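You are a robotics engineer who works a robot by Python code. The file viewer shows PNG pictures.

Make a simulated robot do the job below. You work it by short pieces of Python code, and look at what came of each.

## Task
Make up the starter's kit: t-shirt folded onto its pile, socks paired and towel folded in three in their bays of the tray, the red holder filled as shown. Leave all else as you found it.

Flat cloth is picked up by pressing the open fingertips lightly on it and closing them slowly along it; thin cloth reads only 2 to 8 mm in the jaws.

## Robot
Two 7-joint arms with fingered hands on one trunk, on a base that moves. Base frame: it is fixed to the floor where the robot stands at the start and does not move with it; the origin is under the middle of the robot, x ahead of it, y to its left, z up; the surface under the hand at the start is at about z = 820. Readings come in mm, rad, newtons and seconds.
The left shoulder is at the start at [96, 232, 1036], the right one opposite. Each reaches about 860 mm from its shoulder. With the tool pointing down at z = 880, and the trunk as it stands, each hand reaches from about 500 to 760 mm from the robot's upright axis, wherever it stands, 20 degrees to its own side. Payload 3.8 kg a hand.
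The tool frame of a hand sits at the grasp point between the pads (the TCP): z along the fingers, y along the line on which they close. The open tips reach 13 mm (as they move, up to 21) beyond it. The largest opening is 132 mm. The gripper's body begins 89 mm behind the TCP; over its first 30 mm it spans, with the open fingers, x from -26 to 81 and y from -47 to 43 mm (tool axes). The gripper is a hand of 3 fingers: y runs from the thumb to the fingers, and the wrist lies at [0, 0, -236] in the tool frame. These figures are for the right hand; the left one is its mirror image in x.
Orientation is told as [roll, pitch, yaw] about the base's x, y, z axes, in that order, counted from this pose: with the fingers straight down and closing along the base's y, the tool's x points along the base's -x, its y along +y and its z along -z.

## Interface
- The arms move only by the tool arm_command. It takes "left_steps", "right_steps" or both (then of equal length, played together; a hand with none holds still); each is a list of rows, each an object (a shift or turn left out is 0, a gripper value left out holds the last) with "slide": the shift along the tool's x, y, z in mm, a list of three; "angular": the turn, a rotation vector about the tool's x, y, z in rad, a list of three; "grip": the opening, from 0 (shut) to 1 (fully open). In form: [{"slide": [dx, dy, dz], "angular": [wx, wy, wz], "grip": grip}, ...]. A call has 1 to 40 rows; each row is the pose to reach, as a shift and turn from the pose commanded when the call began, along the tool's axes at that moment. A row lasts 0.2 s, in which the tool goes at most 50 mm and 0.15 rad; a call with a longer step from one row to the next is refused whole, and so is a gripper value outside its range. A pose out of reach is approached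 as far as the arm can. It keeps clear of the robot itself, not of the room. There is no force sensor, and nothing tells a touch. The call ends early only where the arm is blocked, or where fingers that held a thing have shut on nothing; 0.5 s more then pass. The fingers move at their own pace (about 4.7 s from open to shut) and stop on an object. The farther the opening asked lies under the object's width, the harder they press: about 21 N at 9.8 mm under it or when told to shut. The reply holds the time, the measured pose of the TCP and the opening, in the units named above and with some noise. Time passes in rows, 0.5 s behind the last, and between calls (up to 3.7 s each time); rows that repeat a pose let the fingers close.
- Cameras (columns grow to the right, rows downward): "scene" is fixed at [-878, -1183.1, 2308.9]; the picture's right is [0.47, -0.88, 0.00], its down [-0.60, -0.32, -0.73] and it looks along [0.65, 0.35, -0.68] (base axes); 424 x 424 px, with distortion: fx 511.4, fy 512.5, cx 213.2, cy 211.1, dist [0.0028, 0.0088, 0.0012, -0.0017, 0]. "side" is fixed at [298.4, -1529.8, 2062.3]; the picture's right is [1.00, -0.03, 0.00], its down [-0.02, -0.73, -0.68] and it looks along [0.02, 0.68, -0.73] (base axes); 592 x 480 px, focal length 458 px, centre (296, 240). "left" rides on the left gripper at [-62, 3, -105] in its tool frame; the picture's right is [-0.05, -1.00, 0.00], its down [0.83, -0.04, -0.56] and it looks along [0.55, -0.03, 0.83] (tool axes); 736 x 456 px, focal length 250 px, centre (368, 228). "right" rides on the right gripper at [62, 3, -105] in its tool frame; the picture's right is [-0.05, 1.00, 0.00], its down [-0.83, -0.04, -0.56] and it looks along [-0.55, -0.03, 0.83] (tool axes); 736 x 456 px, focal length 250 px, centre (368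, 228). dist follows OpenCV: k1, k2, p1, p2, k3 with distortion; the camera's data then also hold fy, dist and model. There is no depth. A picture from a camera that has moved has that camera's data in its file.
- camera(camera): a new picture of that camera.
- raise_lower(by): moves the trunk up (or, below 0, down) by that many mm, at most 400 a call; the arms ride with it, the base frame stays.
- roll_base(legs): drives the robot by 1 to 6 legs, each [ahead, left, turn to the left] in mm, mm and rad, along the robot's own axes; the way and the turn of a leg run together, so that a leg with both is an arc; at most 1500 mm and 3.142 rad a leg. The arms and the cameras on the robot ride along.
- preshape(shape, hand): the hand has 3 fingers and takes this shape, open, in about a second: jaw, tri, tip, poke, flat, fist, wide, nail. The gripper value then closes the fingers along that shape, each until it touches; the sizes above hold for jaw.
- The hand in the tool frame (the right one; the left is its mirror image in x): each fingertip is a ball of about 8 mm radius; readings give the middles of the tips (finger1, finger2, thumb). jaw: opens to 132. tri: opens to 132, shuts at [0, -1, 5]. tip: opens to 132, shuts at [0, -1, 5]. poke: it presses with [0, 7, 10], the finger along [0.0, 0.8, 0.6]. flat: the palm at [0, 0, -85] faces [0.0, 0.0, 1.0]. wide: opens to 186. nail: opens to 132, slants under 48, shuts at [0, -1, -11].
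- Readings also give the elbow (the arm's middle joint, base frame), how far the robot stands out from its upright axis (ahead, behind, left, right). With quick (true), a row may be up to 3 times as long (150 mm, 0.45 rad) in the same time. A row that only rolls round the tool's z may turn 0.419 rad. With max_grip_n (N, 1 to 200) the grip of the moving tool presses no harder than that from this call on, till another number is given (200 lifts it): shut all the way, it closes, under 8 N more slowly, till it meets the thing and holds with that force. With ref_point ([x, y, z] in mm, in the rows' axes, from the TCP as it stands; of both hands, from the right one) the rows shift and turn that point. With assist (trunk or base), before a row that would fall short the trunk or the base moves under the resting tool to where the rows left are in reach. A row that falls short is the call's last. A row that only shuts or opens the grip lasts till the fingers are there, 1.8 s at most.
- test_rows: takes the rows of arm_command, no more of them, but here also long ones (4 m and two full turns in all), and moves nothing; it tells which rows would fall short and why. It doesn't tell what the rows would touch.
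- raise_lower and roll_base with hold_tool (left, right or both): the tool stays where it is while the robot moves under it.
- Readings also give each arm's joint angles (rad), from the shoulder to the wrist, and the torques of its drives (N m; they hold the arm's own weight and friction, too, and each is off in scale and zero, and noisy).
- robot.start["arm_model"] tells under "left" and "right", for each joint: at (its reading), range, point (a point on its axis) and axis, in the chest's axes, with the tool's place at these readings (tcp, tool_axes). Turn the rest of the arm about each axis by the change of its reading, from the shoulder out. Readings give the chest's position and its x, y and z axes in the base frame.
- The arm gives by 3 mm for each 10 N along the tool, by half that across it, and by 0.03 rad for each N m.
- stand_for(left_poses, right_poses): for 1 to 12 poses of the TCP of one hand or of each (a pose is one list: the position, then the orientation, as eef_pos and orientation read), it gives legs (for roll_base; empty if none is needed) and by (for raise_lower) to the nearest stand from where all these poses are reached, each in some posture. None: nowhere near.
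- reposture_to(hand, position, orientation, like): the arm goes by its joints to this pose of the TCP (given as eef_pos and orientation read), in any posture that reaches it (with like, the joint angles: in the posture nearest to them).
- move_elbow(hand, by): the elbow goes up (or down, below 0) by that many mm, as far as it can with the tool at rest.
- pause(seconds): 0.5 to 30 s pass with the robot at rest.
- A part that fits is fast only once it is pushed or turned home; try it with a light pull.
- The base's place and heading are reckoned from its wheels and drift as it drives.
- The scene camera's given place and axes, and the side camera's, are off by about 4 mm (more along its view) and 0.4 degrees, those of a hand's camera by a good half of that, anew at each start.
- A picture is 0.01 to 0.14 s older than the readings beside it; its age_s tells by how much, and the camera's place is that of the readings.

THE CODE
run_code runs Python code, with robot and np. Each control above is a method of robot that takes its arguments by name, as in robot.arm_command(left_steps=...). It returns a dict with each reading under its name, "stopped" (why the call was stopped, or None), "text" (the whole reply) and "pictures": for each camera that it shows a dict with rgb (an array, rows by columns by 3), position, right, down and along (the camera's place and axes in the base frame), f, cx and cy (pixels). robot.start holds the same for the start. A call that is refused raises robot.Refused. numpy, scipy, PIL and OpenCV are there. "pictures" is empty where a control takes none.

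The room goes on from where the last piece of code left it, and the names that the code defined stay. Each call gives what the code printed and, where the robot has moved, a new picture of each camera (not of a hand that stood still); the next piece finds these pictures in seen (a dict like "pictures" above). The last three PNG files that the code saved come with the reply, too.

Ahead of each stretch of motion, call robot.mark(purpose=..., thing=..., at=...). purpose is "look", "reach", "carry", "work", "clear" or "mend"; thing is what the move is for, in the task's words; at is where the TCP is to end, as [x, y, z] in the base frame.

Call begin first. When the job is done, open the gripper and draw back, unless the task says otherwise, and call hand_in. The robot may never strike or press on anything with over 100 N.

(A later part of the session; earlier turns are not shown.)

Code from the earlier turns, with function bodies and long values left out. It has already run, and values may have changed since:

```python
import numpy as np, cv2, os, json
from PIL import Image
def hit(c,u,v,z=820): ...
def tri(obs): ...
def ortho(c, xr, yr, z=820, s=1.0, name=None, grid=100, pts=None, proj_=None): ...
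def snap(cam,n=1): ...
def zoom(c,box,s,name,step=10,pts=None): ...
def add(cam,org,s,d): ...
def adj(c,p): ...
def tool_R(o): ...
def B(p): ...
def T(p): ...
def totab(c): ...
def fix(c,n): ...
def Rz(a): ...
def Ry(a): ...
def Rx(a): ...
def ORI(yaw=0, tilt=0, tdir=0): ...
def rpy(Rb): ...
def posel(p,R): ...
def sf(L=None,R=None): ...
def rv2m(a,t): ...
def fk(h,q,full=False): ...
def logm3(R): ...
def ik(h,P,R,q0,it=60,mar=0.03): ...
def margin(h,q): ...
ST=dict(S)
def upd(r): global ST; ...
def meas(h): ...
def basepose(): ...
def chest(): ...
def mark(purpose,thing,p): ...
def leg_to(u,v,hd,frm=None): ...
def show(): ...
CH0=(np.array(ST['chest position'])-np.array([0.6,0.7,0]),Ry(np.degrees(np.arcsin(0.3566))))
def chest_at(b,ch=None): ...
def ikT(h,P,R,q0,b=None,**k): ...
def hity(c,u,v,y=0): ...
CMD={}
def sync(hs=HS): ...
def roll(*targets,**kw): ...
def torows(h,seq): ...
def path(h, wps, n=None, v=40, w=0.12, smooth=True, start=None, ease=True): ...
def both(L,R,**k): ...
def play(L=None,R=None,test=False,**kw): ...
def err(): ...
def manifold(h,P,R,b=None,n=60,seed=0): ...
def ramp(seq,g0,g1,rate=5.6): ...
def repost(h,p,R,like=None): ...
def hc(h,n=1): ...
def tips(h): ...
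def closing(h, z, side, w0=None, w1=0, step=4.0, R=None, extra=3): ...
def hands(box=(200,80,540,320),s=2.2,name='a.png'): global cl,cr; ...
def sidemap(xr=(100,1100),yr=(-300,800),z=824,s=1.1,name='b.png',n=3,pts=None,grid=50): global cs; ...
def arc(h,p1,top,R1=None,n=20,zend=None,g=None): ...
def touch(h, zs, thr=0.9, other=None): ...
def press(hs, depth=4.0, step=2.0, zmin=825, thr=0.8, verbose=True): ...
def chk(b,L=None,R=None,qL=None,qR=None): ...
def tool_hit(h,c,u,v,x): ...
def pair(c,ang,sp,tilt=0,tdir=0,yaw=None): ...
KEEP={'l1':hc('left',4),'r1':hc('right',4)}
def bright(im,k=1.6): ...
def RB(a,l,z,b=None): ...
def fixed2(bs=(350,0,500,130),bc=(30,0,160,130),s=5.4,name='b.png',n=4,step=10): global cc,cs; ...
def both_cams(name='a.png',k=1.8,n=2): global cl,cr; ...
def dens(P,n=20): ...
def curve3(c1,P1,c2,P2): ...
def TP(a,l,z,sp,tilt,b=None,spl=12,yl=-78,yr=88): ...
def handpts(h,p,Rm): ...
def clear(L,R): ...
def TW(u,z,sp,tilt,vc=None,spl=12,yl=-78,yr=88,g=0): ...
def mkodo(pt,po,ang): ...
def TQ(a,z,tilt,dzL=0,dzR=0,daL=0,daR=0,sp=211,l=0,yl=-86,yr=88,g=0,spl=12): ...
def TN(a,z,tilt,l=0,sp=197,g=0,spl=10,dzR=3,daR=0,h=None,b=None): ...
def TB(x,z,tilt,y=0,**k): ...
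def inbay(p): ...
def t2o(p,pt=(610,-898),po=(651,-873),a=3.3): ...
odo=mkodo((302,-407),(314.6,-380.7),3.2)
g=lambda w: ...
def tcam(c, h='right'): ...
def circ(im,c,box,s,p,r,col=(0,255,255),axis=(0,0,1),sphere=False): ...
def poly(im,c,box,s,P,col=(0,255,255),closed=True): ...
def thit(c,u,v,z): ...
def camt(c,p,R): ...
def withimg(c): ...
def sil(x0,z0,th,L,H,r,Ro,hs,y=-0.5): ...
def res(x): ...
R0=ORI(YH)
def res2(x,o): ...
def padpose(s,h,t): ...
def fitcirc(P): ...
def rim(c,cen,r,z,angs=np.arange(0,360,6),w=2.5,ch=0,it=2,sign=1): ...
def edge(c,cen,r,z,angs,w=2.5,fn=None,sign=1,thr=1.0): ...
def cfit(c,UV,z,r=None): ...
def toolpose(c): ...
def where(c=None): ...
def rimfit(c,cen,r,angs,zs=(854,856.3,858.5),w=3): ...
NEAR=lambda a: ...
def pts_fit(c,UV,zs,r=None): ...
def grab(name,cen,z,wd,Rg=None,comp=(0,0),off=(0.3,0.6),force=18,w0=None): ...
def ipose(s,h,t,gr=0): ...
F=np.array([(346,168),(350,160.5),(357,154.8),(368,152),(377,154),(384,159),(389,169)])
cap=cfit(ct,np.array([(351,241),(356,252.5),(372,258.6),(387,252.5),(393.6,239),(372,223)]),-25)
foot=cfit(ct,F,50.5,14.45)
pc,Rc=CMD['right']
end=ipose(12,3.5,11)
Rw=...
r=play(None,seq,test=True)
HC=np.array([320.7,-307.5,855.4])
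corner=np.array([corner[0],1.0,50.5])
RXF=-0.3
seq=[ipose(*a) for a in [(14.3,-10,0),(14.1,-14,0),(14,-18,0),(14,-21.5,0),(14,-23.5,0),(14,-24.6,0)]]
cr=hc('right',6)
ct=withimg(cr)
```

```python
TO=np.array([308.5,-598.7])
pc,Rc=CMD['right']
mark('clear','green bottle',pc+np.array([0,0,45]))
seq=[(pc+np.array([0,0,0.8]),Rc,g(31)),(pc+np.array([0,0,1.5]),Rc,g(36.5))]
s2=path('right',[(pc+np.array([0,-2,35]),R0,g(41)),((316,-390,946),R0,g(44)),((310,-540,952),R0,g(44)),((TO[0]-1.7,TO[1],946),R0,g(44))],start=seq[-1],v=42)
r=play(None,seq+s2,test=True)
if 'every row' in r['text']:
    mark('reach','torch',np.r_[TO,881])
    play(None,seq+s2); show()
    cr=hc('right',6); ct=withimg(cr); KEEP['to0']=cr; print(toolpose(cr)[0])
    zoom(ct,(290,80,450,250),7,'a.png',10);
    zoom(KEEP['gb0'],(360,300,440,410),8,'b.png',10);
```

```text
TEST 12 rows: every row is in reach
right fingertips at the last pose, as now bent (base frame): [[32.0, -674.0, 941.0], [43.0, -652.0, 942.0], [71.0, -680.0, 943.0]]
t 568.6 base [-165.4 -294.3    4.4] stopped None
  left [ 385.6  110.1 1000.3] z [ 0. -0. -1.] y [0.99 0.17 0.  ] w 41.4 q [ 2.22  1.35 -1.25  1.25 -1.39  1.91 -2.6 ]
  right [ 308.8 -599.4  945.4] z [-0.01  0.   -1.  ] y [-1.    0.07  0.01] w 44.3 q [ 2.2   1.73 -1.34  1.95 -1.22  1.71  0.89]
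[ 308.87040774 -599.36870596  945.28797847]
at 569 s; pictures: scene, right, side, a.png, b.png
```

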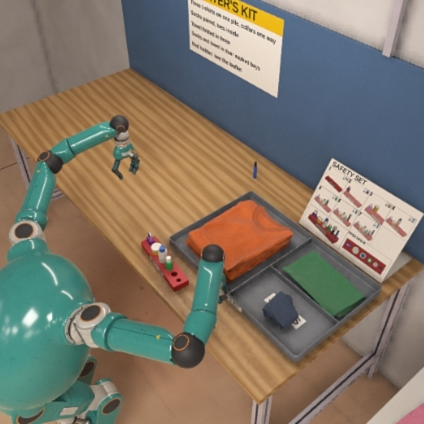

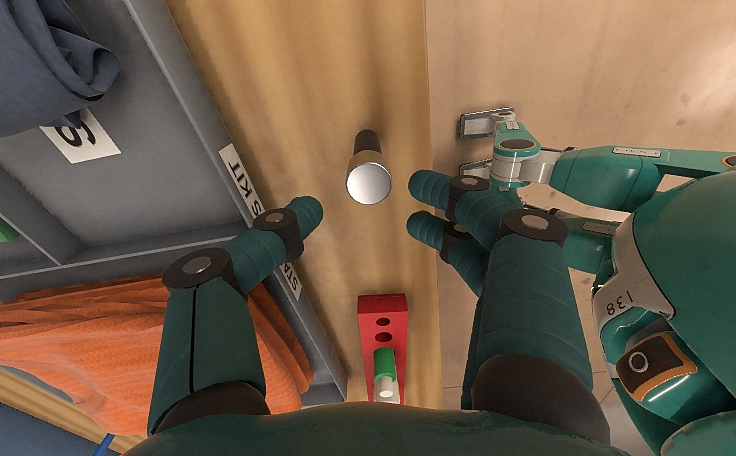

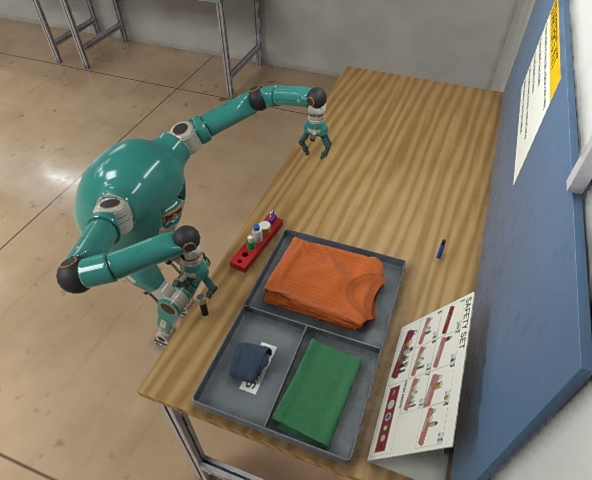

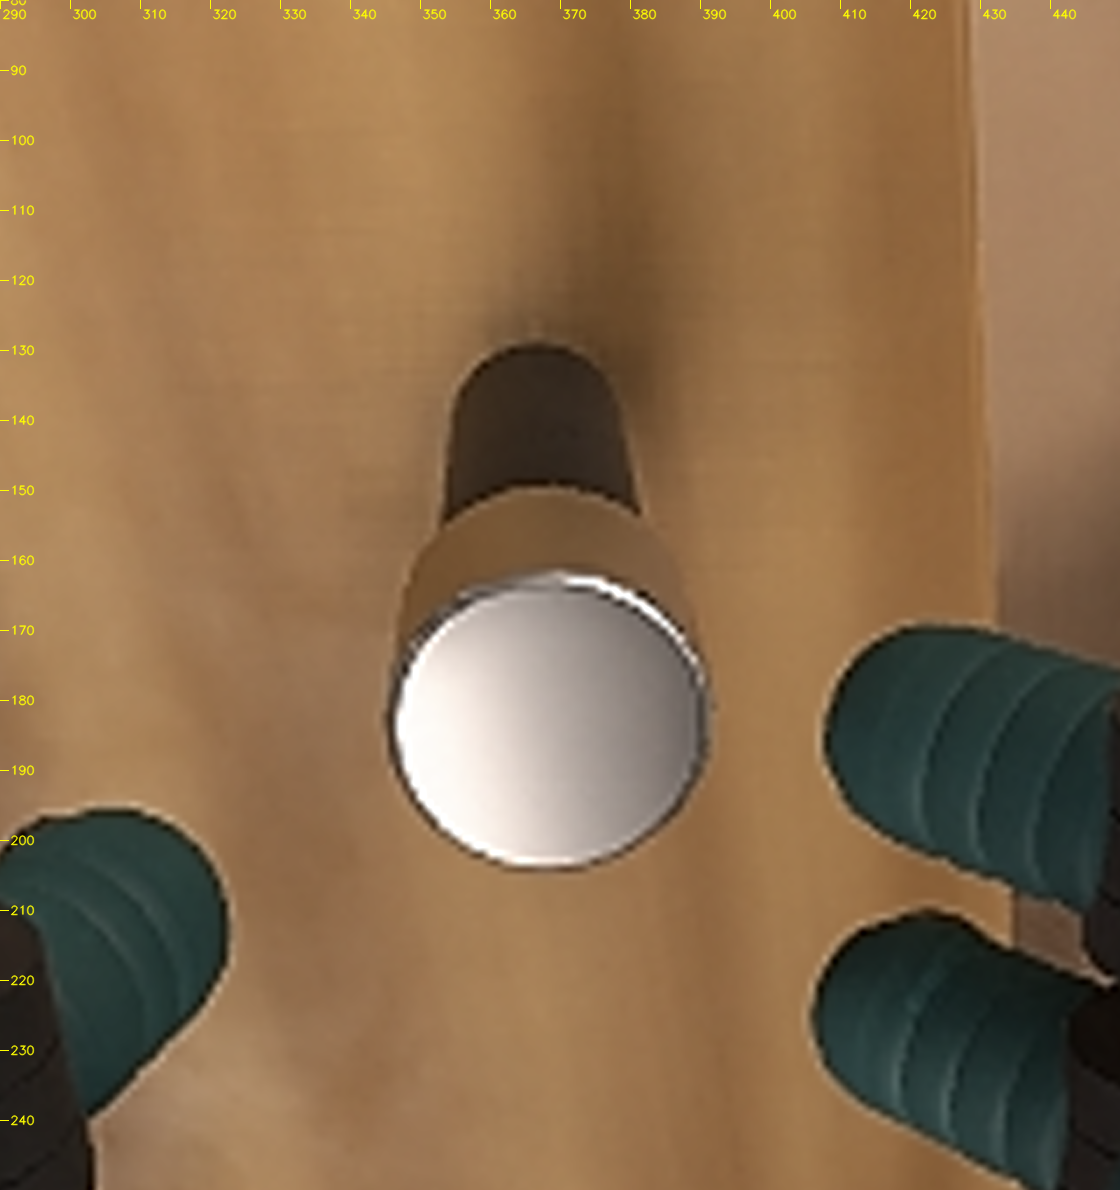

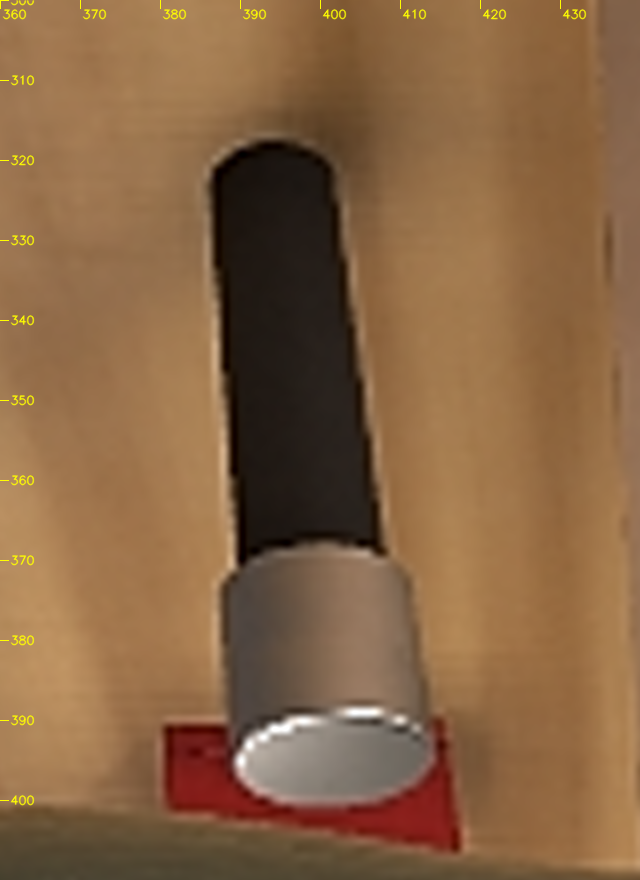

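```python
cr=hc('right',6); KEEP['to0']=cr
F=np.array([(354.6,138),(357,133.5),(361,130.2),(366.5,128.8),(372,130),(376,133),(378,137)])
pts_fit(cr,F,(823,826)); Hd=np.array([(345.2,183),(350,196),(358,202.5),(368,204.8),(380,201.5),(388,194),(391.6,182),(385,167),(368,161.5),(353,167)])
pts_fit(cr,Hd,(914,917,920)); pts_fit(cr,[(353,154.5),(359,151),(367,149.2),(375,150.3),(381.5,153.7)],(888,892,896),13.4)
cen=cfit(cr,F,826,10.55)[0]; print(cen)
cen=np.array([(cen[0]+cfit(cr,Hd,917)[0][0])/2,cen[1]])
Rg=R0; tg=np.r_[cen,879.5]-Rg@np.array([0.3,1.5,0])+np.array([-2,0.4,0])
seq=path('right',[((tg[0],tg[1],915),Rg,g(42)),((tg[0],tg[1],893),Rg,g(38)),(tg,Rg,g(33))],v=20)+[(tg,Rg,g(27.5)),(tg,Rg,g(22))]+[(tg,Rg,0)]*2
mark('reach','torch',tg)
play(None,seq,max_grip_n=18); show()
cr=hc('right',6); ct=withimg(cr); KEEP['to1']=cr; print(toolpose(cr)[0],tg)
zoom(ct,(290,120,450,310),6,'a.png',10);
```

```text
z 823 (array([ 308.57, -600.92]), 10.93, 0.08)
  z 826 (array([ 308.48, -601.71]), 10.79, 0.08)
  z 914 (array([ 307.69, -600.59]), 13.54, 0.14)
  z 917 (array([ 307.56, -601.91]), 13.24, 0.14)
  z 920 (array([ 307.42, -603.22]), 12.94, 0.13)
  z 888 (array([ 308.02, -600.06]), 13.4, 0.19)
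  z 892 (array([ 307.91, -601.18]), 13.4, 0.14)
  z 896 (array([ 307.79, -602.3 ]), 13.4, 0.1)
[ 308.44 -602.  ]
t 571.9 base [-165.4 -294.4    4.4] stopped None
  left [ 385.6  109.9 1000.4] z [ 0. -0. -1.] y [0.99 0.17 0.  ] w 41.4 q [ 2.22  1.35 -1.25  1.25 -1.39  1.91 -2.6 ]
  right [ 309.8 -601.7  879.1] z [-0.01 -0.   -1.  ] y [-1.    0.07  0.01] w 15.1 q [ 2.06  1.74 -1.39  2.02 -1.31  1.54  0.89]
[ 309.71545113 -601.53832248  879.05779751] [ 307.51727302 -601.4053655   879.5       ]
at 572 s; pictures: scene, right, side, a.png
```

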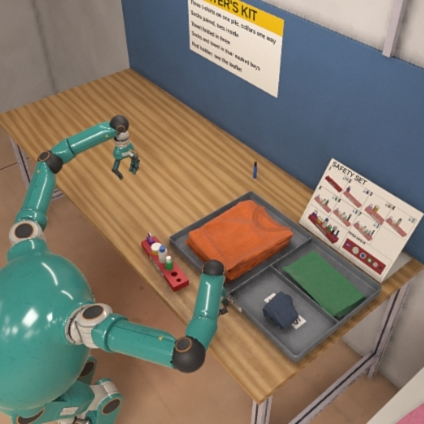

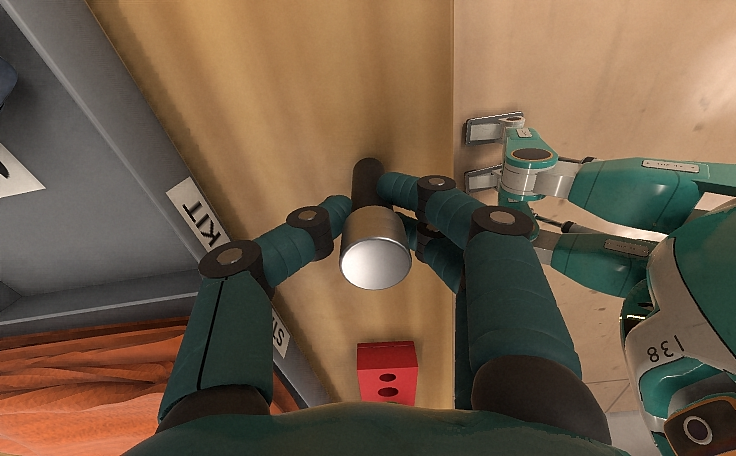

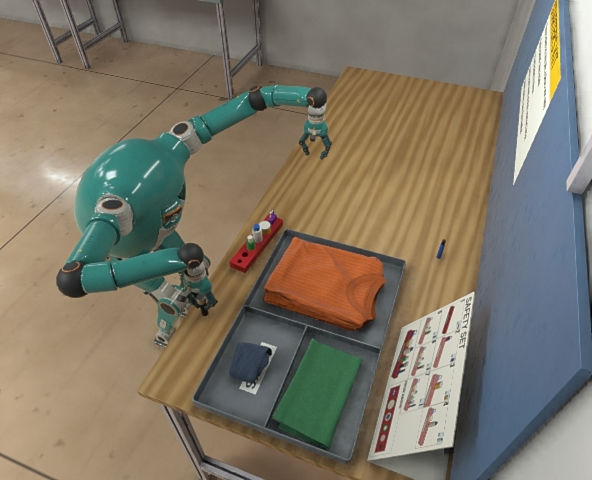

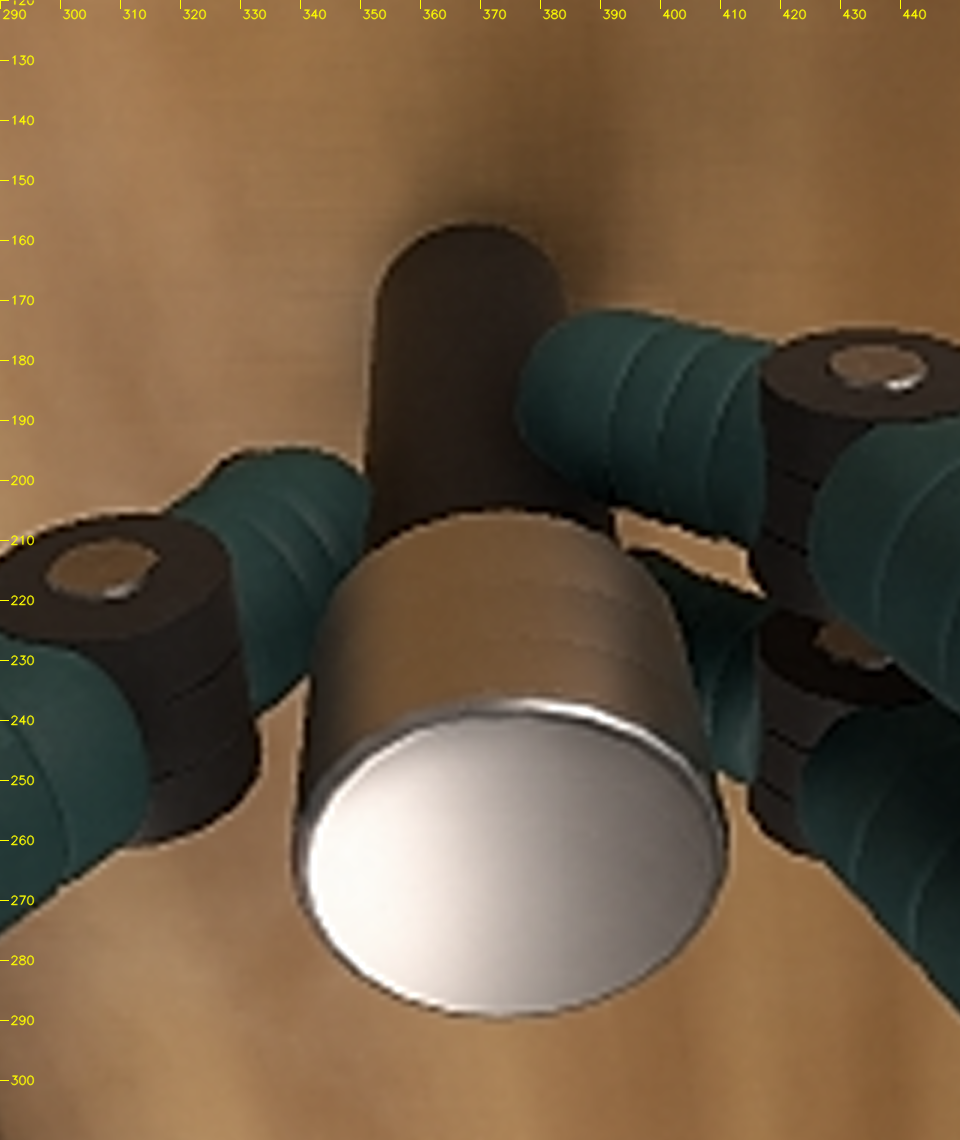

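```python
F=np.array([(352.3,170),(354.5,165),(360,159.7),(368.5,157),(376,159),(381.5,164),(383.8,170)])
pts_fit(ct,F,(53.1,)); cap=cfit(ct,np.array([(338.6,264),(345,279),(358,287.3),(374,290),(392,286),(405,276),(411.8,261),(375,236)]),-37); print(cap)
foot=cfit(ct,F,53.1,10.55); print(foot)
corner=np.array([foot[0][0]+10.55,foot[0][1],53.1]); HC=np.array([318.1,-347.2,855.4])
RXF=-np.clip(np.degrees((cap[0][1]-foot[0][1])/90)-0.7,0,2)*0.7; print(RXF); COMP=np.array([-0.85,0,0.7])
pc,Rc=CMD['right']
end=ipose(8.5,3.5,13)
Rw=[((pc[0]+1,pc[1]+4,910),R0,0),((314,-520,942),R0@Ry(-5),0),(end[0]+np.array([0,-30,30]),end[1],0),(end[0]+np.array([0,-2,10]),end[1],0)]
seq=path('right',Rw,v=40)+[ipose(8.5,7.5,13),end]
print([ (int(a[0][1]),int(a[0][2])) for a in seq])
r=play(None,seq,test=True)
if 'every row' in r['text']:
    mark('carry','torch',ipose(10.5,-23,0)[0])
    play(None,seq); show()
    cr=hc('right',6); ct=withimg(cr); KEEP['to2']=cr; print(where(),where(cr))
    zoom(ct,(290,100,450,300),6,'a.png',10)
    U1=rimfit(cr,HC[:2],11.65,NEAR(72),zs=(854,855.4)); U2=rimfit(cr,(316,-379),8.8,np.arange(0,360,6),zs=(854,855.4),w=3)
    print(cfit(cr,U1,855.4,11.65))
```

```text
z 53.1 (array([-0.33,  0.64]), 10.46, 0.11)
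(array([-0.02,  2.89]), 12.9, 0.21)
(array([-0.45,  0.64]), 10.55, 0.12)
-0.5126761414789408
[(-599, 898), (-587, 921), (-549, 937), (-509, 942), (-471, 942), (-432, 943), (-396, 943), (-370, 933), (-359, 923), (-357, 917), (-357, 913)]
TEST 11 rows: every row is in reach
right fingertips at the last pose, as now bent (base frame): [[139.0, -456.0, 907.0], [148.0, -435.0, 911.0], [169.0, -459.0, 910.0]]
t 574.4 base [-165.4 -294.4    4.4] stopped None
  left [ 385.7  109.9 1000.4] z [ 0.  0. -1.] y [0.99 0.17 0.  ] w 41.4 q [ 2.22  1.35 -1.25  1.25 -1.39  1.9  -2.6 ]
  right [ 318.4 -357.6  912.7] z [ 0.    0.22 -0.97] y [-1.    0.06  0.01] w 15.1 q [ 2.22  1.23 -1.35  1.95 -1.22  1.38  1.36]
[8.36 0.17 3.29] [8.55 0.07 3.18]
[(array([ 318.01, -347.26]), 11.87, 0.09), (array([ 317.94, -348.15]), 11.76, 0.08)]
[(array([ 316.06, -380.36]), 8.76, 0.09), (array([ 316.01, -380.93]), 8.68, 0.09)]
(array([ 317.94, -348.28]), 11.65, 0.09)
at 574 s; pictures: scene, right, side, a.png
```

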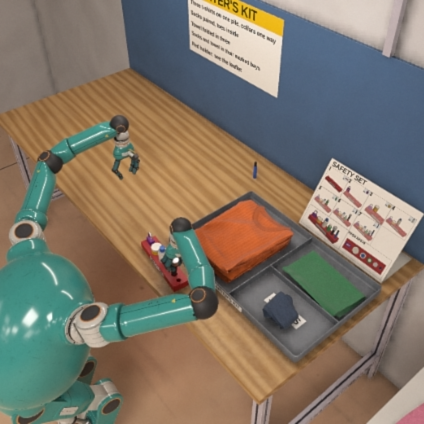

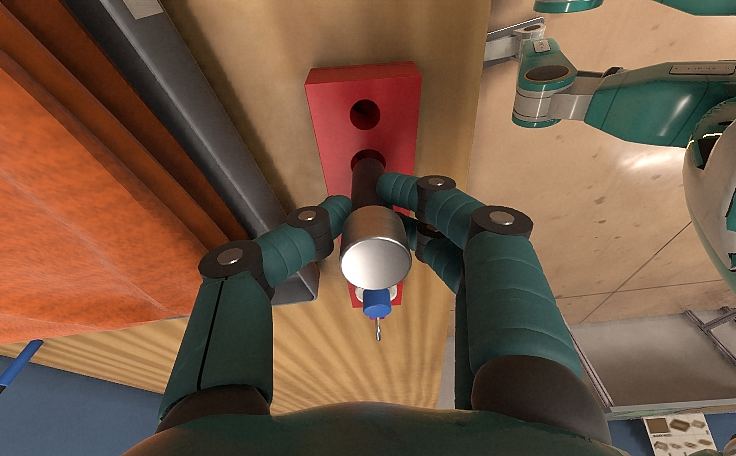

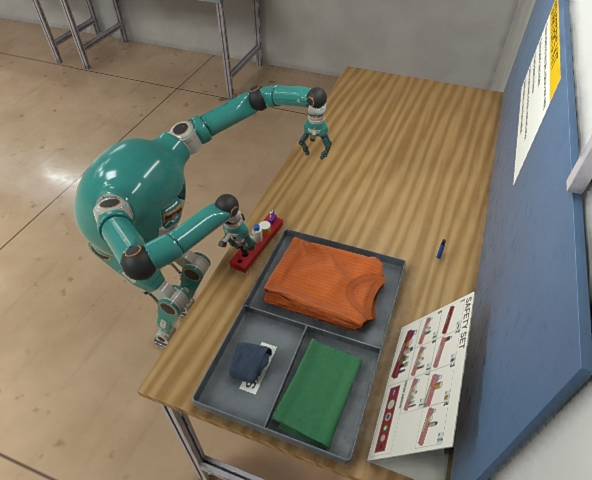

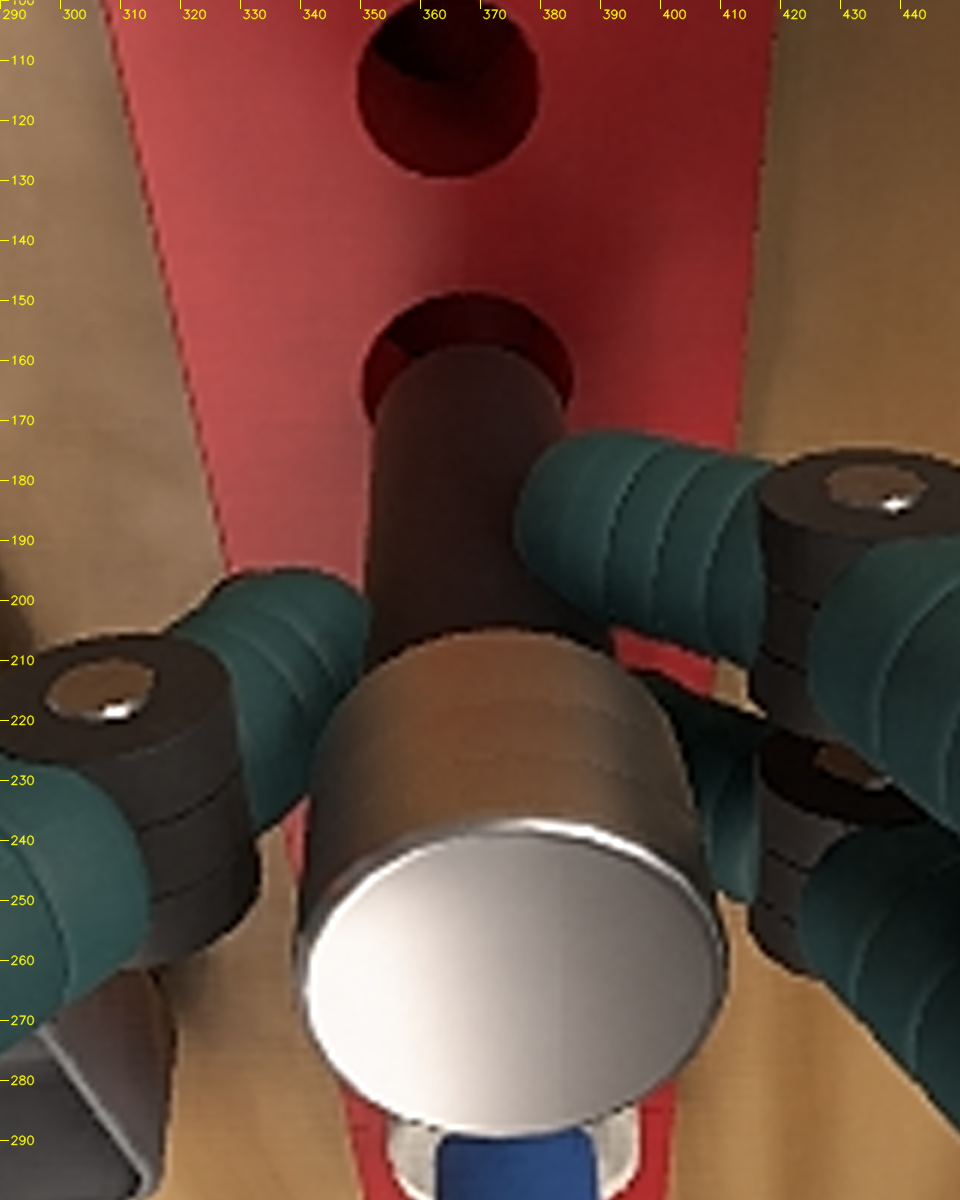

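```python
HC=np.array([317.95,-348.2,855.4]); COMP=np.array([-0.5,0,0.4])
seq=[ipose(*a) for a in [(8.7,1.5,13),(9,-0.7,13),(9.6,-1.9,13),(10.5,-2.2,11.5),(10.7,-2.3,8.5),(10.7,-2.7,5.5),(10.6,-3.4,3),(10.4,-4.8,1),(10.2,-7.5,0)]]
play(None,seq)
cr=hc('right',6); ct=withimg(cr); KEEP['to3']=cr; print(where(),where(cr),ST['right_joint torques'])
U2=rimfit(cr,(316,-380),8.8,np.arange(0,360,6),zs=(855.4,))
zoom(ct,(290,100,450,300),6,'a.png',10);
```

```text
[10.3   0.09 -7.81] [10.32 -0.14 -7.57] [9.68, 1.99, 8.48, -1.31, -0.11, -0.1, 0.26]
[(array([ 316.03, -380.55]), 8.79, 0.11)]
at 577 s; pictures: scene, right, side, a.png
```

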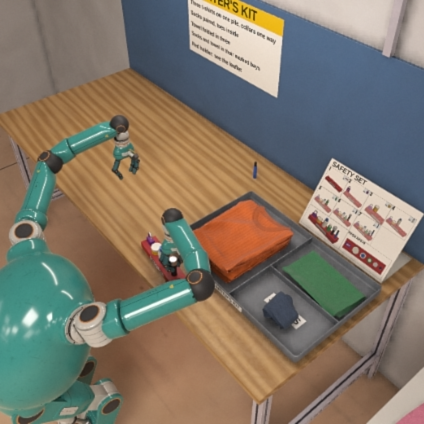

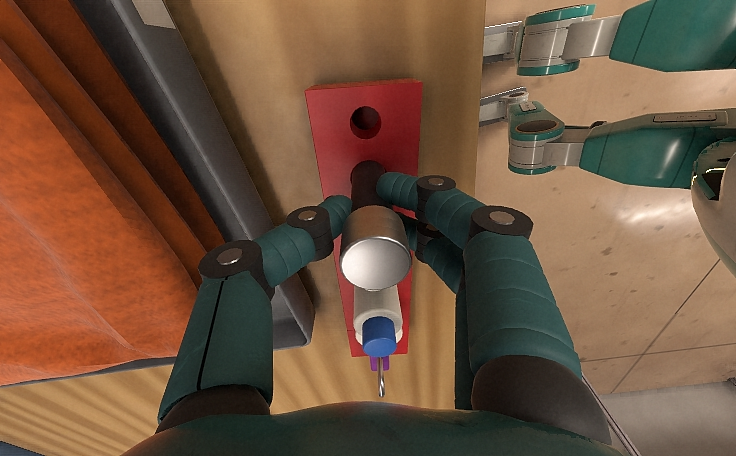

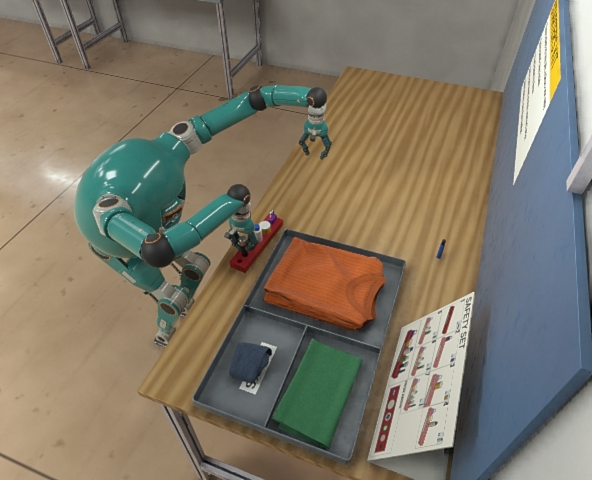

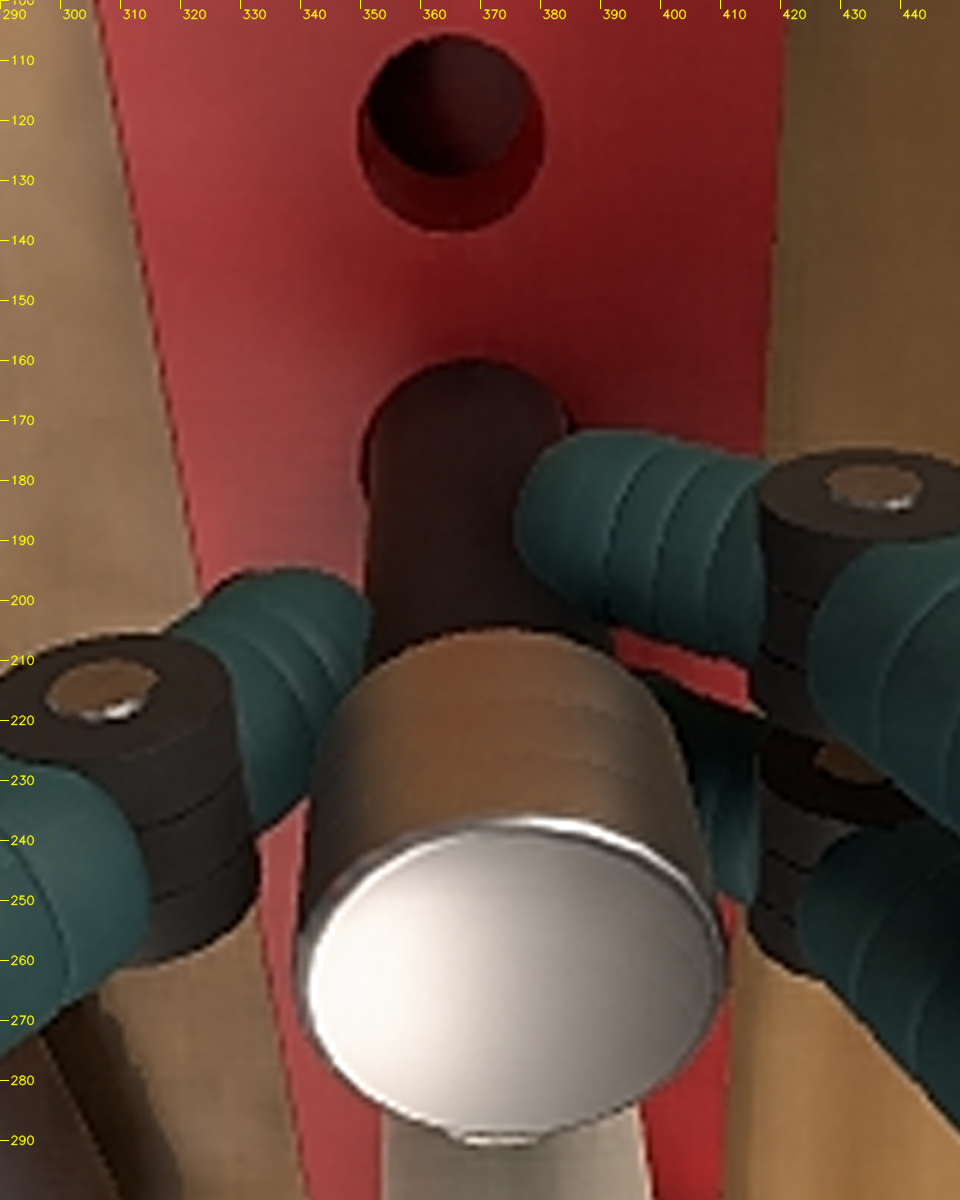

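```python
seq=[ipose(*a) for a in [(10.1,-11,0),(10,-15,0),(10,-19,0),(10,-22,0),(10,-24.3,0)]]
play(None,seq)
cr=hc('right',6); ct=withimg(cr); KEEP['to4']=cr; print(where(),where(cr),ST['right_joint torques'])
U2=rimfit(cr,(316,-380),8.8,np.arange(0,360,6),zs=(855.4,))
print(ST['text'])
cl=hc('left',6); KEEP['lm0']=cl
cs=fix(snap('side',10),'side'); cc=fix(snap('scene',10),'scene'); os_,oc_=odo(cs),odo(cc)
a=zoom(os_,(425,230,460,268),20,None,5); b=zoom(oc_,(238,152,273,190),20,None,5)
Image.fromarray(np.hstack([a,b])).save('a.png')
zoom(cl,(0,0,736,456),1.6,'b.png',50)
```

```text
[ 10.2   -0.36 -23.33] [ 10.18  -0.43 -23.28] [8.5, 1.44, 7.62, -1.69, -0.25, -0.17, 0.19]
[(array([ 316.26, -379.93]), 8.77, 0.08)]
clock: 577.9
left_eef_pos: [398.1, -47.0, 1000.5]
left_orientation: [0.002, -0.002, -1.793]
left_width: 41.4
left_shape: jaw
left_fingertips: [[-11.7, 28.2, 5.0], [11.9, 28.7, 4.5], [-0.2, -30.1, 3.9]]
left_joint angles: [2.217, 1.353, -1.251, 1.251, -1.388, 1.904, -2.604]
left_joint torques: [13.67, 2.76, 4.91, -0.13, -0.02, -0.09, -0.06]
left_elbow: [175.1, 124.0, 1134.1]
right_eef_pos: [160.6, -444.8, 885.2]
right_orientation: [0.012, -0.004, 1.108]
right_width: 15.5
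right_shape: jaw
right_fingertips: [[12.5, 13.5, 3.7], [-12.1, 14.6, 5.0], [0.1, -13.6, 2.9]]
right_joint angles: [2.255, 1.047, -1.435, 1.864, -1.29, 1.52, 1.447]
right_joint torques: [8.5, 1.44, 7.62, -1.69, -0.25, -0.17, 0.19]
right_elbow: [-26.0, -678.8, 1128.2]
right joints allow a turn about the tool's z of: [1.571, -4.363]
trunk travel left (down, up): [-332.0, 149.0]
robot x, y, heading: [-266.0, -208.0, -0.318]
stands out: [650.0, 280.0, 520.0, 440.0]
chest position: [-218.8, -222.6, 1031.9]
chest axes: [[0.8192, -0.2692, -0.5064], [0.3121, 0.95, 0.0], [0.4811, -0.158, 0.8623]]
at 578 s; pictures: scene, right, side, a.png, b.png
```

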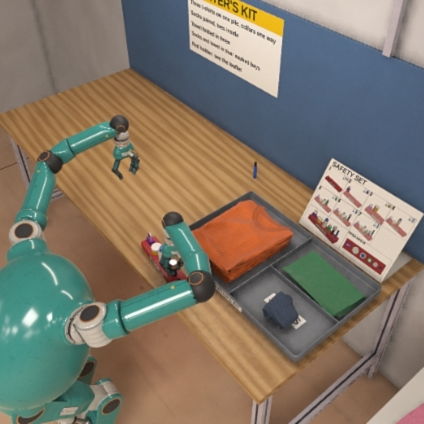

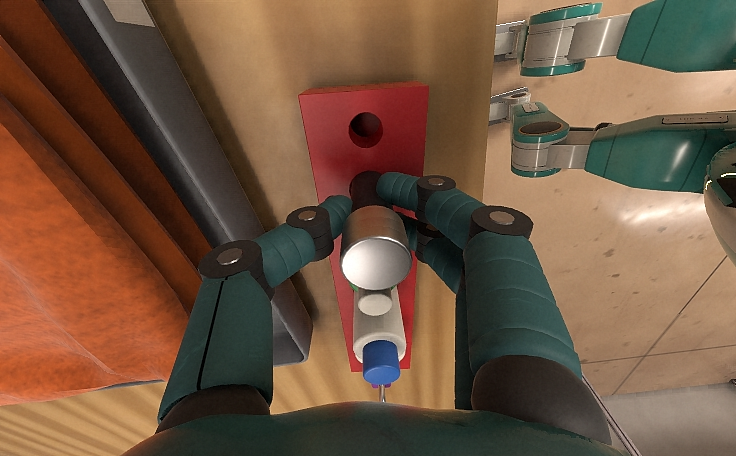

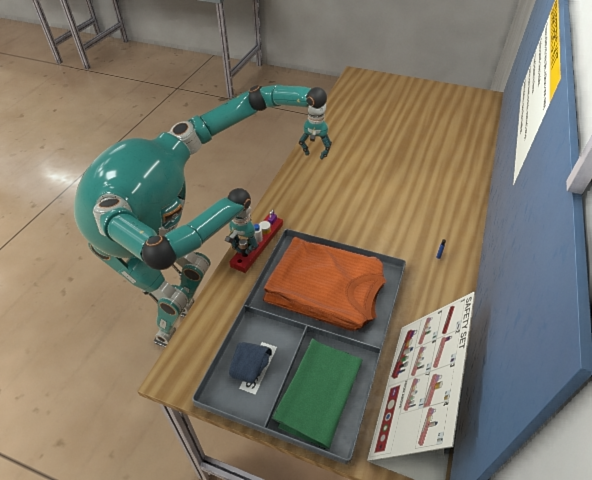

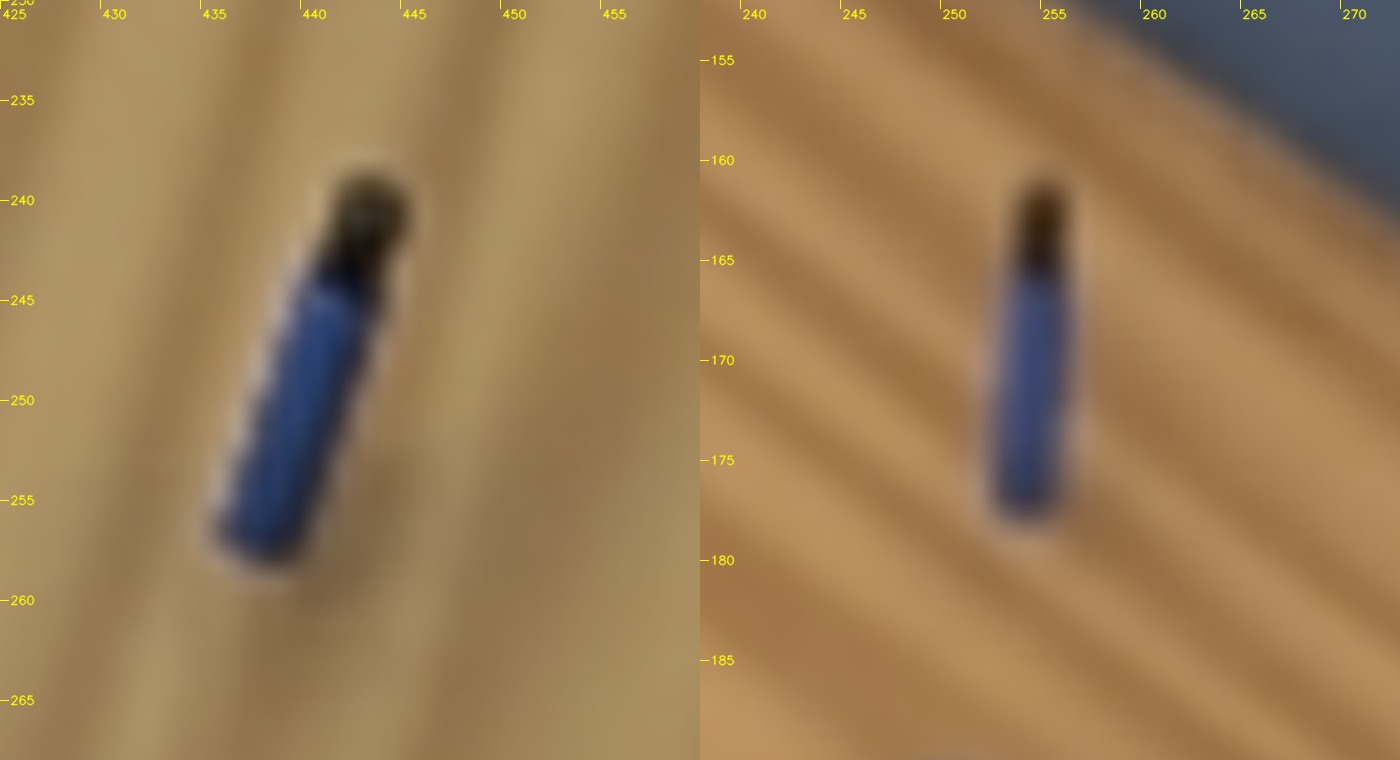

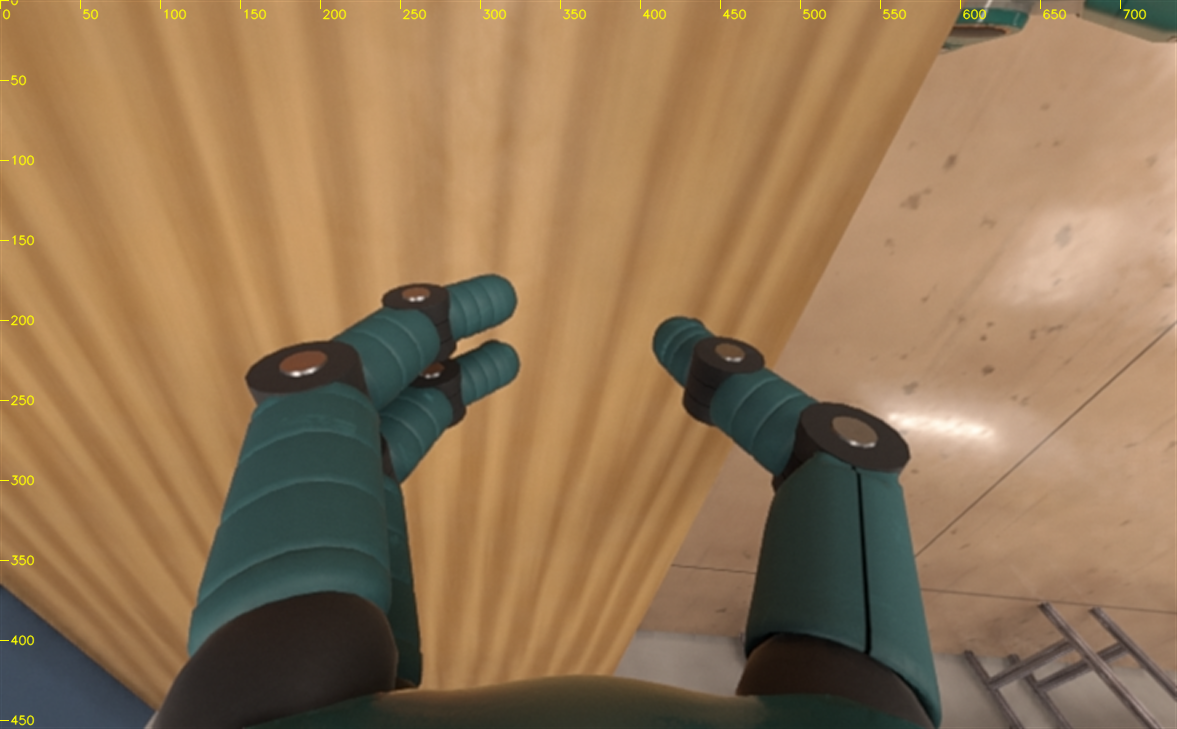

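```python
print(tri([(os_,443.4,240.5),(oc_,255.2,162.2)]),tri([(os_,438,256.3),(oc_,254.3,176.2)]))
cp,crr=chest(); b0=basepose()
CH1=(Rz(-b0[2])@(cp-np.array([b0[0],b0[1],0])),Rz(-b0[2])@crr); print(CH1[0],CH0[0])
print([np.round(j['range'],2).tolist() for j in robot.start['arm_model']['right']['joints']] if 'joints' in robot.start['arm_model']['right'] else robot.start['arm_model']['right'])
def HOR(psi,t): return ORI(180+psi,t,psi)
print(np.round(HOR(0,65),2))
def ikb(P,R,q,b):
    c=np.array([b[0],b[1],0])+Rz(b[2])@CH1[0]; r=Rz(b[2])@CH1[1]
    q,e=ik('right',r.T@(np.array(P,float)-c),r.T@R,q,it=80); _,_,pts,_=fk('right',q,True)
    return q,e,c+r@pts[3]
def follow(seq,q,b,show_=(-1,)):
    out=[];mq=0;mm=9;q6=9;ez=1e9
    for p,Rr,_ in seq:
        q2,e,el=ikb(p,Rr,q,b); mq=max(mq,np.abs(q2-q).max()); q=q2; mm=min(mm,margin('right',q).min()); q6=min(q6,abs(q[5])); ez=min(ez,el[2]); out.append(e)
    print('   err',round(max(out),1),'q',np.round(q,2),'maxstep',round(mq,2),'mar',round(mm,2),'min|q6|',round(q6,2),'elbow',np.round(el),'minz',round(ez)); return q
MK=np.array([942,-55,881.])
def ride(pose,b_from,b_to):
    Q=Rz(b_to[2]-b_from[2]); return (np.array([b_to[0],b_to[1],0])+Q@(pose[0]-np.array([b_from[0],b_from[1],0])),Q@pose[1],pose[2])
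up=(np.array([330,-370,975.]),R0,0.3)
q=np.array(ST['right_joint angles']); q,_,_=ikb(up[0],up[1],q,b0)
for b in [(-8,-11,18),(20,-30,25),(20,40,25),(30,0,33)]:
    for psi,t in [(0,65),(15,65),(30,65),(45,65),(20,55)]:
        print(b,psi,t)
        Rm=HOR(psi,t); st=ride(up,b0,b)
        follow(path('right',[(MK-Rm[:,2]*70+np.array([0,0,20]),Rm,0.3),(MK,Rm,0.3)],start=st),q,b)
```

```text
(array([941.31436869, -56.56953471, 909.35115111]), array([0.5, 0.5])) (array([940.77250916, -57.51727223, 828.75079525]), array([1.5, 1.5]))
[4.93984621e+01 8.89909478e-01 1.03190000e+03] [ 2.5700e+01 -8.0000e-01  1.1226e+03]
{'at': [1.10392, 2.40157, -0.35081, 1.57429, -0.85102, 1.83748, 1.61548], 'range': [[-1.15192, 2.96706], [-0.40143, 2.56563], [-2.56563, 2.56563], [0.03491, 2.51327], [-2.86234, 2.86234], [-2.00713, 2.00713], [-3.00197, 3.00197]], 'point': [[20.0, -173.9, 0.0], [38.2, -239.6, 10.7], [-5.5, -312.8, 56.4], [-87.2, -482.3, 184.5], [-34.9, -500.4, 267.4], [104.6, -491.3, 413.8], [133.0, -491.5, 366.7]], 'axis': [[0.0, -0.9553, 0.2955], [-0.4502, -0.2639, -0.8531], [-0.452, -0.7566, 0.4725], [-0.5685, 0.6526, 0.501], [0.689, 0.0448, 0.7234], [-0.0366, 0.999, -0.027], [0.5166, -0.0042, -0.8562]], 'slides': [False, False, False, False, False, False, False], 'tcp': [226.7, -492.3, 211.5], 'tool_axes': [[-0.8562, -0.0006, -0.5166], [0.0017, 1.0, -0.0039], [0.5166, -0.0042, -0.8562]]}
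[[ 0.42 -0.    0.91]
 [-0.   -1.    0.  ]
 [ 0.91 -0.   -0.42]]
(-8, -11, 18) 0 65
   err 0.1 q [ 2.07  0.86 -1.83  0.81 -2.36  0.61 -0.12] maxstep 0.19 mar 0.33 min|q6| 0.61 elbow [ 479. -205. 1053.] minz 1053
(-8, -11, 18) 15 65
   err 0.1 q [ 1.93  0.98 -1.53  0.85 -2.24  0.4  -0.59] maxstep 0.19 mar 0.34 min|q6| 0.4 elbow [ 476. -251. 1033.] minz 1033
(-8, -11, 18) 30 65
   err 0.1 q [ 1.81  0.97 -1.21  0.68 -1.34  0.37 -1.85] maxstep 0.37 mar 0.36 min|q6| 0.32 elbow [ 474. -257. 1006.] minz 1006
(-8, -11, 18) 45 65
   err 27.8 q [ 1.86  0.73 -0.49  0.07 -1.29  0.83 -2.79] maxstep 0.48 mar 0.04 min|q6| 0.49 elbow [ 479. -188. 1016.] minz 1001
(-8, -11, 18) 20 55
   err 0.0 q [ 1.94  0.9  -1.36  0.6  -1.64  0.56 -1.39] maxstep 0.2 mar 0.35 min|q6| 0.56 elbow [ 479. -223. 1032.] minz 1032
(20, -30, 25) 0 65
   err 0.1 q [ 2.05  1.15 -1.78  1.21 -2.55  0.81  0.06] maxstep 0.14 mar 0.3 min|q6| 0.81 elbow [ 524. -254. 1072.] minz 1072
(20, -30, 25) 15 65
   err 0.2 q [ 1.77  1.26 -1.33  1.24 -2.53  0.59 -0.36] maxstep 0.14 mar 0.32 min|q6| 0.59 elbow [ 513. -305. 1031.] minz 1031
(20, -30, 25) 30 65
   err 0.1 q [ 1.74  1.31 -1.32  1.14 -1.93  0.29 -1.06] maxstep 0.21 mar 0.34 min|q6| 0.29 elbow [ 508. -320. 1032.] minz 1032
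(20, -30, 25) 45 65
   err 0.1 q [ 1.53  1.18 -0.81  0.87 -1.15  0.56 -2.27] maxstep 0.44 mar 0.35 min|q6| 0.39 elbow [ 509. -307.  984.] minz 984
(20, -30, 25) 20 55
   err 0.0 q [ 1.89  1.25 -1.43  1.1  -1.97  0.58 -0.88] maxstep 0.14 mar 0.34 min|q6| 0.58 elbow [ 517. -291. 1053.] minz 1053
(20, 40, 25) 0 65
   err 0.2 q [ 1.92  1.32 -1.6   1.3  -2.6   0.77 -0.02] maxstep 0.14 mar 0.26 min|q6| 0.77 elbow [ 509. -242. 1061.] minz 1061
(20, 40, 25) 15 65
   err 0.2 q [ 1.59  1.38 -1.13  1.28 -2.45  0.52 -0.52] maxstep 0.14 mar 0.31 min|q6| 0.52 elbow [ 493. -281. 1023.] minz 1023
(20, 40, 25) 30 65
   err 0.1 q [ 1.66  1.43 -1.29  1.14 -1.49  0.24 -1.51] maxstep 0.35 mar 0.33 min|q6| 0.23 elbow [ 491. -287. 1036.] minz 1036
(20, 40, 25) 45 65
   err 0.1 q [ 1.41  1.23 -0.6   0.82 -1.11  0.68 -2.43] maxstep 0.42 mar 0.34 min|q6| 0.38 elbow [ 497. -264.  975.] minz 975
(20, 40, 25) 20 55
   err 0.0 q [ 1.8   1.38 -1.36  1.14 -1.84  0.53 -1.05] maxstep 0.16 mar 0.33 min|q6| 0.53 elbow [ 501. -265. 1053.] minz 1053
(30, 0, 33) 0 65
   err 0.1 q [ 1.82  1.5  -1.53  1.47 -2.65  0.88  0.05] maxstep 0.13 mar 0.21 min|q6| 0.88 elbow [ 536. -268. 1067.] minz 1067
(30, 0, 33) 15 65
   err 0.2 q [ 1.41  1.56 -1.03  1.46 -2.57  0.6  -0.31] maxstep 0.14 mar 0.28 min|q6| 0.6 elbow [ 518. -308. 1037.] minz 1037
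(30, 0, 33) 30 65
   err 0.1 q [ 1.49  1.63 -1.2   1.35 -2.02  0.22 -0.89] maxstep 0.17 mar 0.3 min|q6| 0.22 elbow [ 511. -317. 1053.] minz 1053
(30, 0, 33) 45 65
   err 0.3 q [ 1.23  1.52 -0.77  1.1  -0.82  0.44 -2.37] maxstep 0.6 mar 0.32 min|q6| 0.28 elbow [ 514. -315. 1013.] minz 1013
(30, 0, 33) 20 55
   err 0.1 q [ 1.7   1.59 -1.33  1.34 -2.01  0.55 -0.79] maxstep 0.14 mar 0.3 min|q6| 0.55 elbow [ 523. -296. 1067.] minz 1067
at 578 s; pictures: none, as the robot has not moved
```

```python
b1=(-8,-11,18); Rm=HOR(0,65); st=ride(up,b0,b1)
q1=follow(path('right',[(MK-Rm[:,2]*70+np.array([0,0,20]),Rm,0.3),(MK,Rm,0.3),(MK+np.array([-60,0,100]),Rm,0.3)],start=st),q,b1)
ret=(MK+np.array([-60,0,100]),Rm,0.3)
H5=np.array([316,-380,888.])
for b in [(-8,-11,18),(-165,-294,4),(-200,-200,18),(-250,-200,18),(-200,-50,18),(-200,-350,18),(-280,-350,18),(-200,-450,25)]:
    for psi in (45,60):
        print(b,psi)
        Ri=HOR(psi,65); st=ride(ret,b1,b)
        follow(path('right',[(H5-Ri[:,2]*40+np.array([0,0,60]),Ri,0.3),(H5,Ri,0.3)],start=st),q1,b)
```

```text
err 0.1 q [ 2.24  1.11 -1.74  1.27 -2.37  0.9  -0.15] maxstep 0.26 mar 0.33 min|q6| 0.61 elbow [ 463. -269. 1119.] minz 1053
(-8, -11, 18) 45
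   err 351.2 q [ 2.94  2.54 -1.34  2.48 -1.05  1.76 -1.3 ] maxstep 1.16 mar 0.03 min|q6| 0.45 elbow [ 170. -521. 1003.] minz 1002
(-8, -11, 18) 60
   err 247.9 q [ 0.2   2.45 -1.72  2.12 -2.28 -1.68 -1.61] maxstep 2.09 mar 0.03 min|q6| 0.04 elbow [ 286. -411. 1232.] minz 1107
(-165, -294, 4) 45
   err 41.8 q [-1.12  2.12  1.47  2.46 -2.83  0.52 -0.14] maxstep 1.92 mar 0.03 min|q6| 0.42 elbow [  79. -796. 1105.] minz 922
(-165, -294, 4) 60
   err 19.3 q [-1.12  2.08  1.39  2.3  -2.75  0.09 -0.4 ] maxstep 1.21 mar 0.03 min|q6| 0.01 elbow [  68. -802. 1105.] minz 1105
(-200, -200, 18) 45
   err 51.0 q [ 2.39  2.54 -2.2   2.48 -1.62  0.25 -1.71] maxstep 1.56 mar 0.03 min|q6| 0.01 elbow [ -63. -713. 1049.] minz 1045
(-200, -200, 18) 60
   err 42.9 q [ 1.01  2.36 -1.22  2.32 -2.17 -0.56 -1.02] maxstep 1.02 mar 0.03 min|q6| 0.1 elbow [  30. -651. 1212.] minz 1113
(-250, -200, 18) 45
   err 2.6 q [ 2.1   2.29 -1.99  2.36 -1.86  0.04 -1.33] maxstep 0.47 mar 0.03 min|q6| 0.04 elbow [ -48. -706. 1106.] minz 1106
(-250, -200, 18) 60
   err 0.2 q [ 0.78  2.29 -0.95  2.15 -2.17 -0.58 -0.91] maxstep 0.56 mar 0.03 min|q6| 0.16 elbow [  16. -644. 1203.] minz 1112
(-200, -50, 18) 45
   err 148.6 q [ 2.09  2.54 -1.99  2.05 -0.31  0.57 -2.97] maxstep 1.1 mar 0.03 min|q6| 0.11 elbow [ -75. -557. 1101.] minz 1101
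(-200, -50, 18) 60
   err 48.2 q [ 0.63  2.41 -1.32  1.91 -2.25 -1.17 -0.98] maxstep 1.05 mar 0.03 min|q6| 0.06 elbow [  58. -476. 1230.] minz 1113
(-200, -350, 18) 45
   err 59.8 q [-1.12  1.99  1.45  2.48 -2.83  0.63 -0.06] maxstep 1.78 mar 0.03 min|q6| 0.49 elbow [ 127. -804. 1111.] minz 872
(-200, -350, 18) 60
   err 13.5 q [ 0.29  1.67  0.1   2.45 -2.31  0.37 -0.85] maxstep 1.54 mar 0.03 min|q6| 0.29 elbow [ 101. -840. 1034.] minz 1034
(-280, -350, 18) 45
   err 0.4 q [ 0.71  1.42 -0.18  2.34 -2.44  0.75 -0.76] maxstep 0.64 mar 0.03 min|q6| 0.43 elbow [  59. -810.  957.] minz 957
(-280, -350, 18) 60
   err 0.2 q [ 1.22  1.79 -0.9   2.21 -2.1   0.15 -1.  ] maxstep 0.6 mar 0.13 min|q6| 0.13 elbow [  62. -810. 1078.] minz 1078
(-200, -450, 25) 45
   err 105.5 q [ 0.8   0.55  0.    2.48 -2.68  1.49 -1.24] maxstep 0.81 mar 0.03 min|q6| 0.97 elbow [ 147. -701.  753.] minz 753
(-200, -450, 25) 60
   err 39.4 q [-1.12  2.07  1.46  2.42 -2.83  0.53 -0.12] maxstep 1.95 mar 0.03 min|q6| 0.47 elbow [ 198. -842. 1107.] minz 877
at 578 s; pictures: none, as the robot has not moved
```

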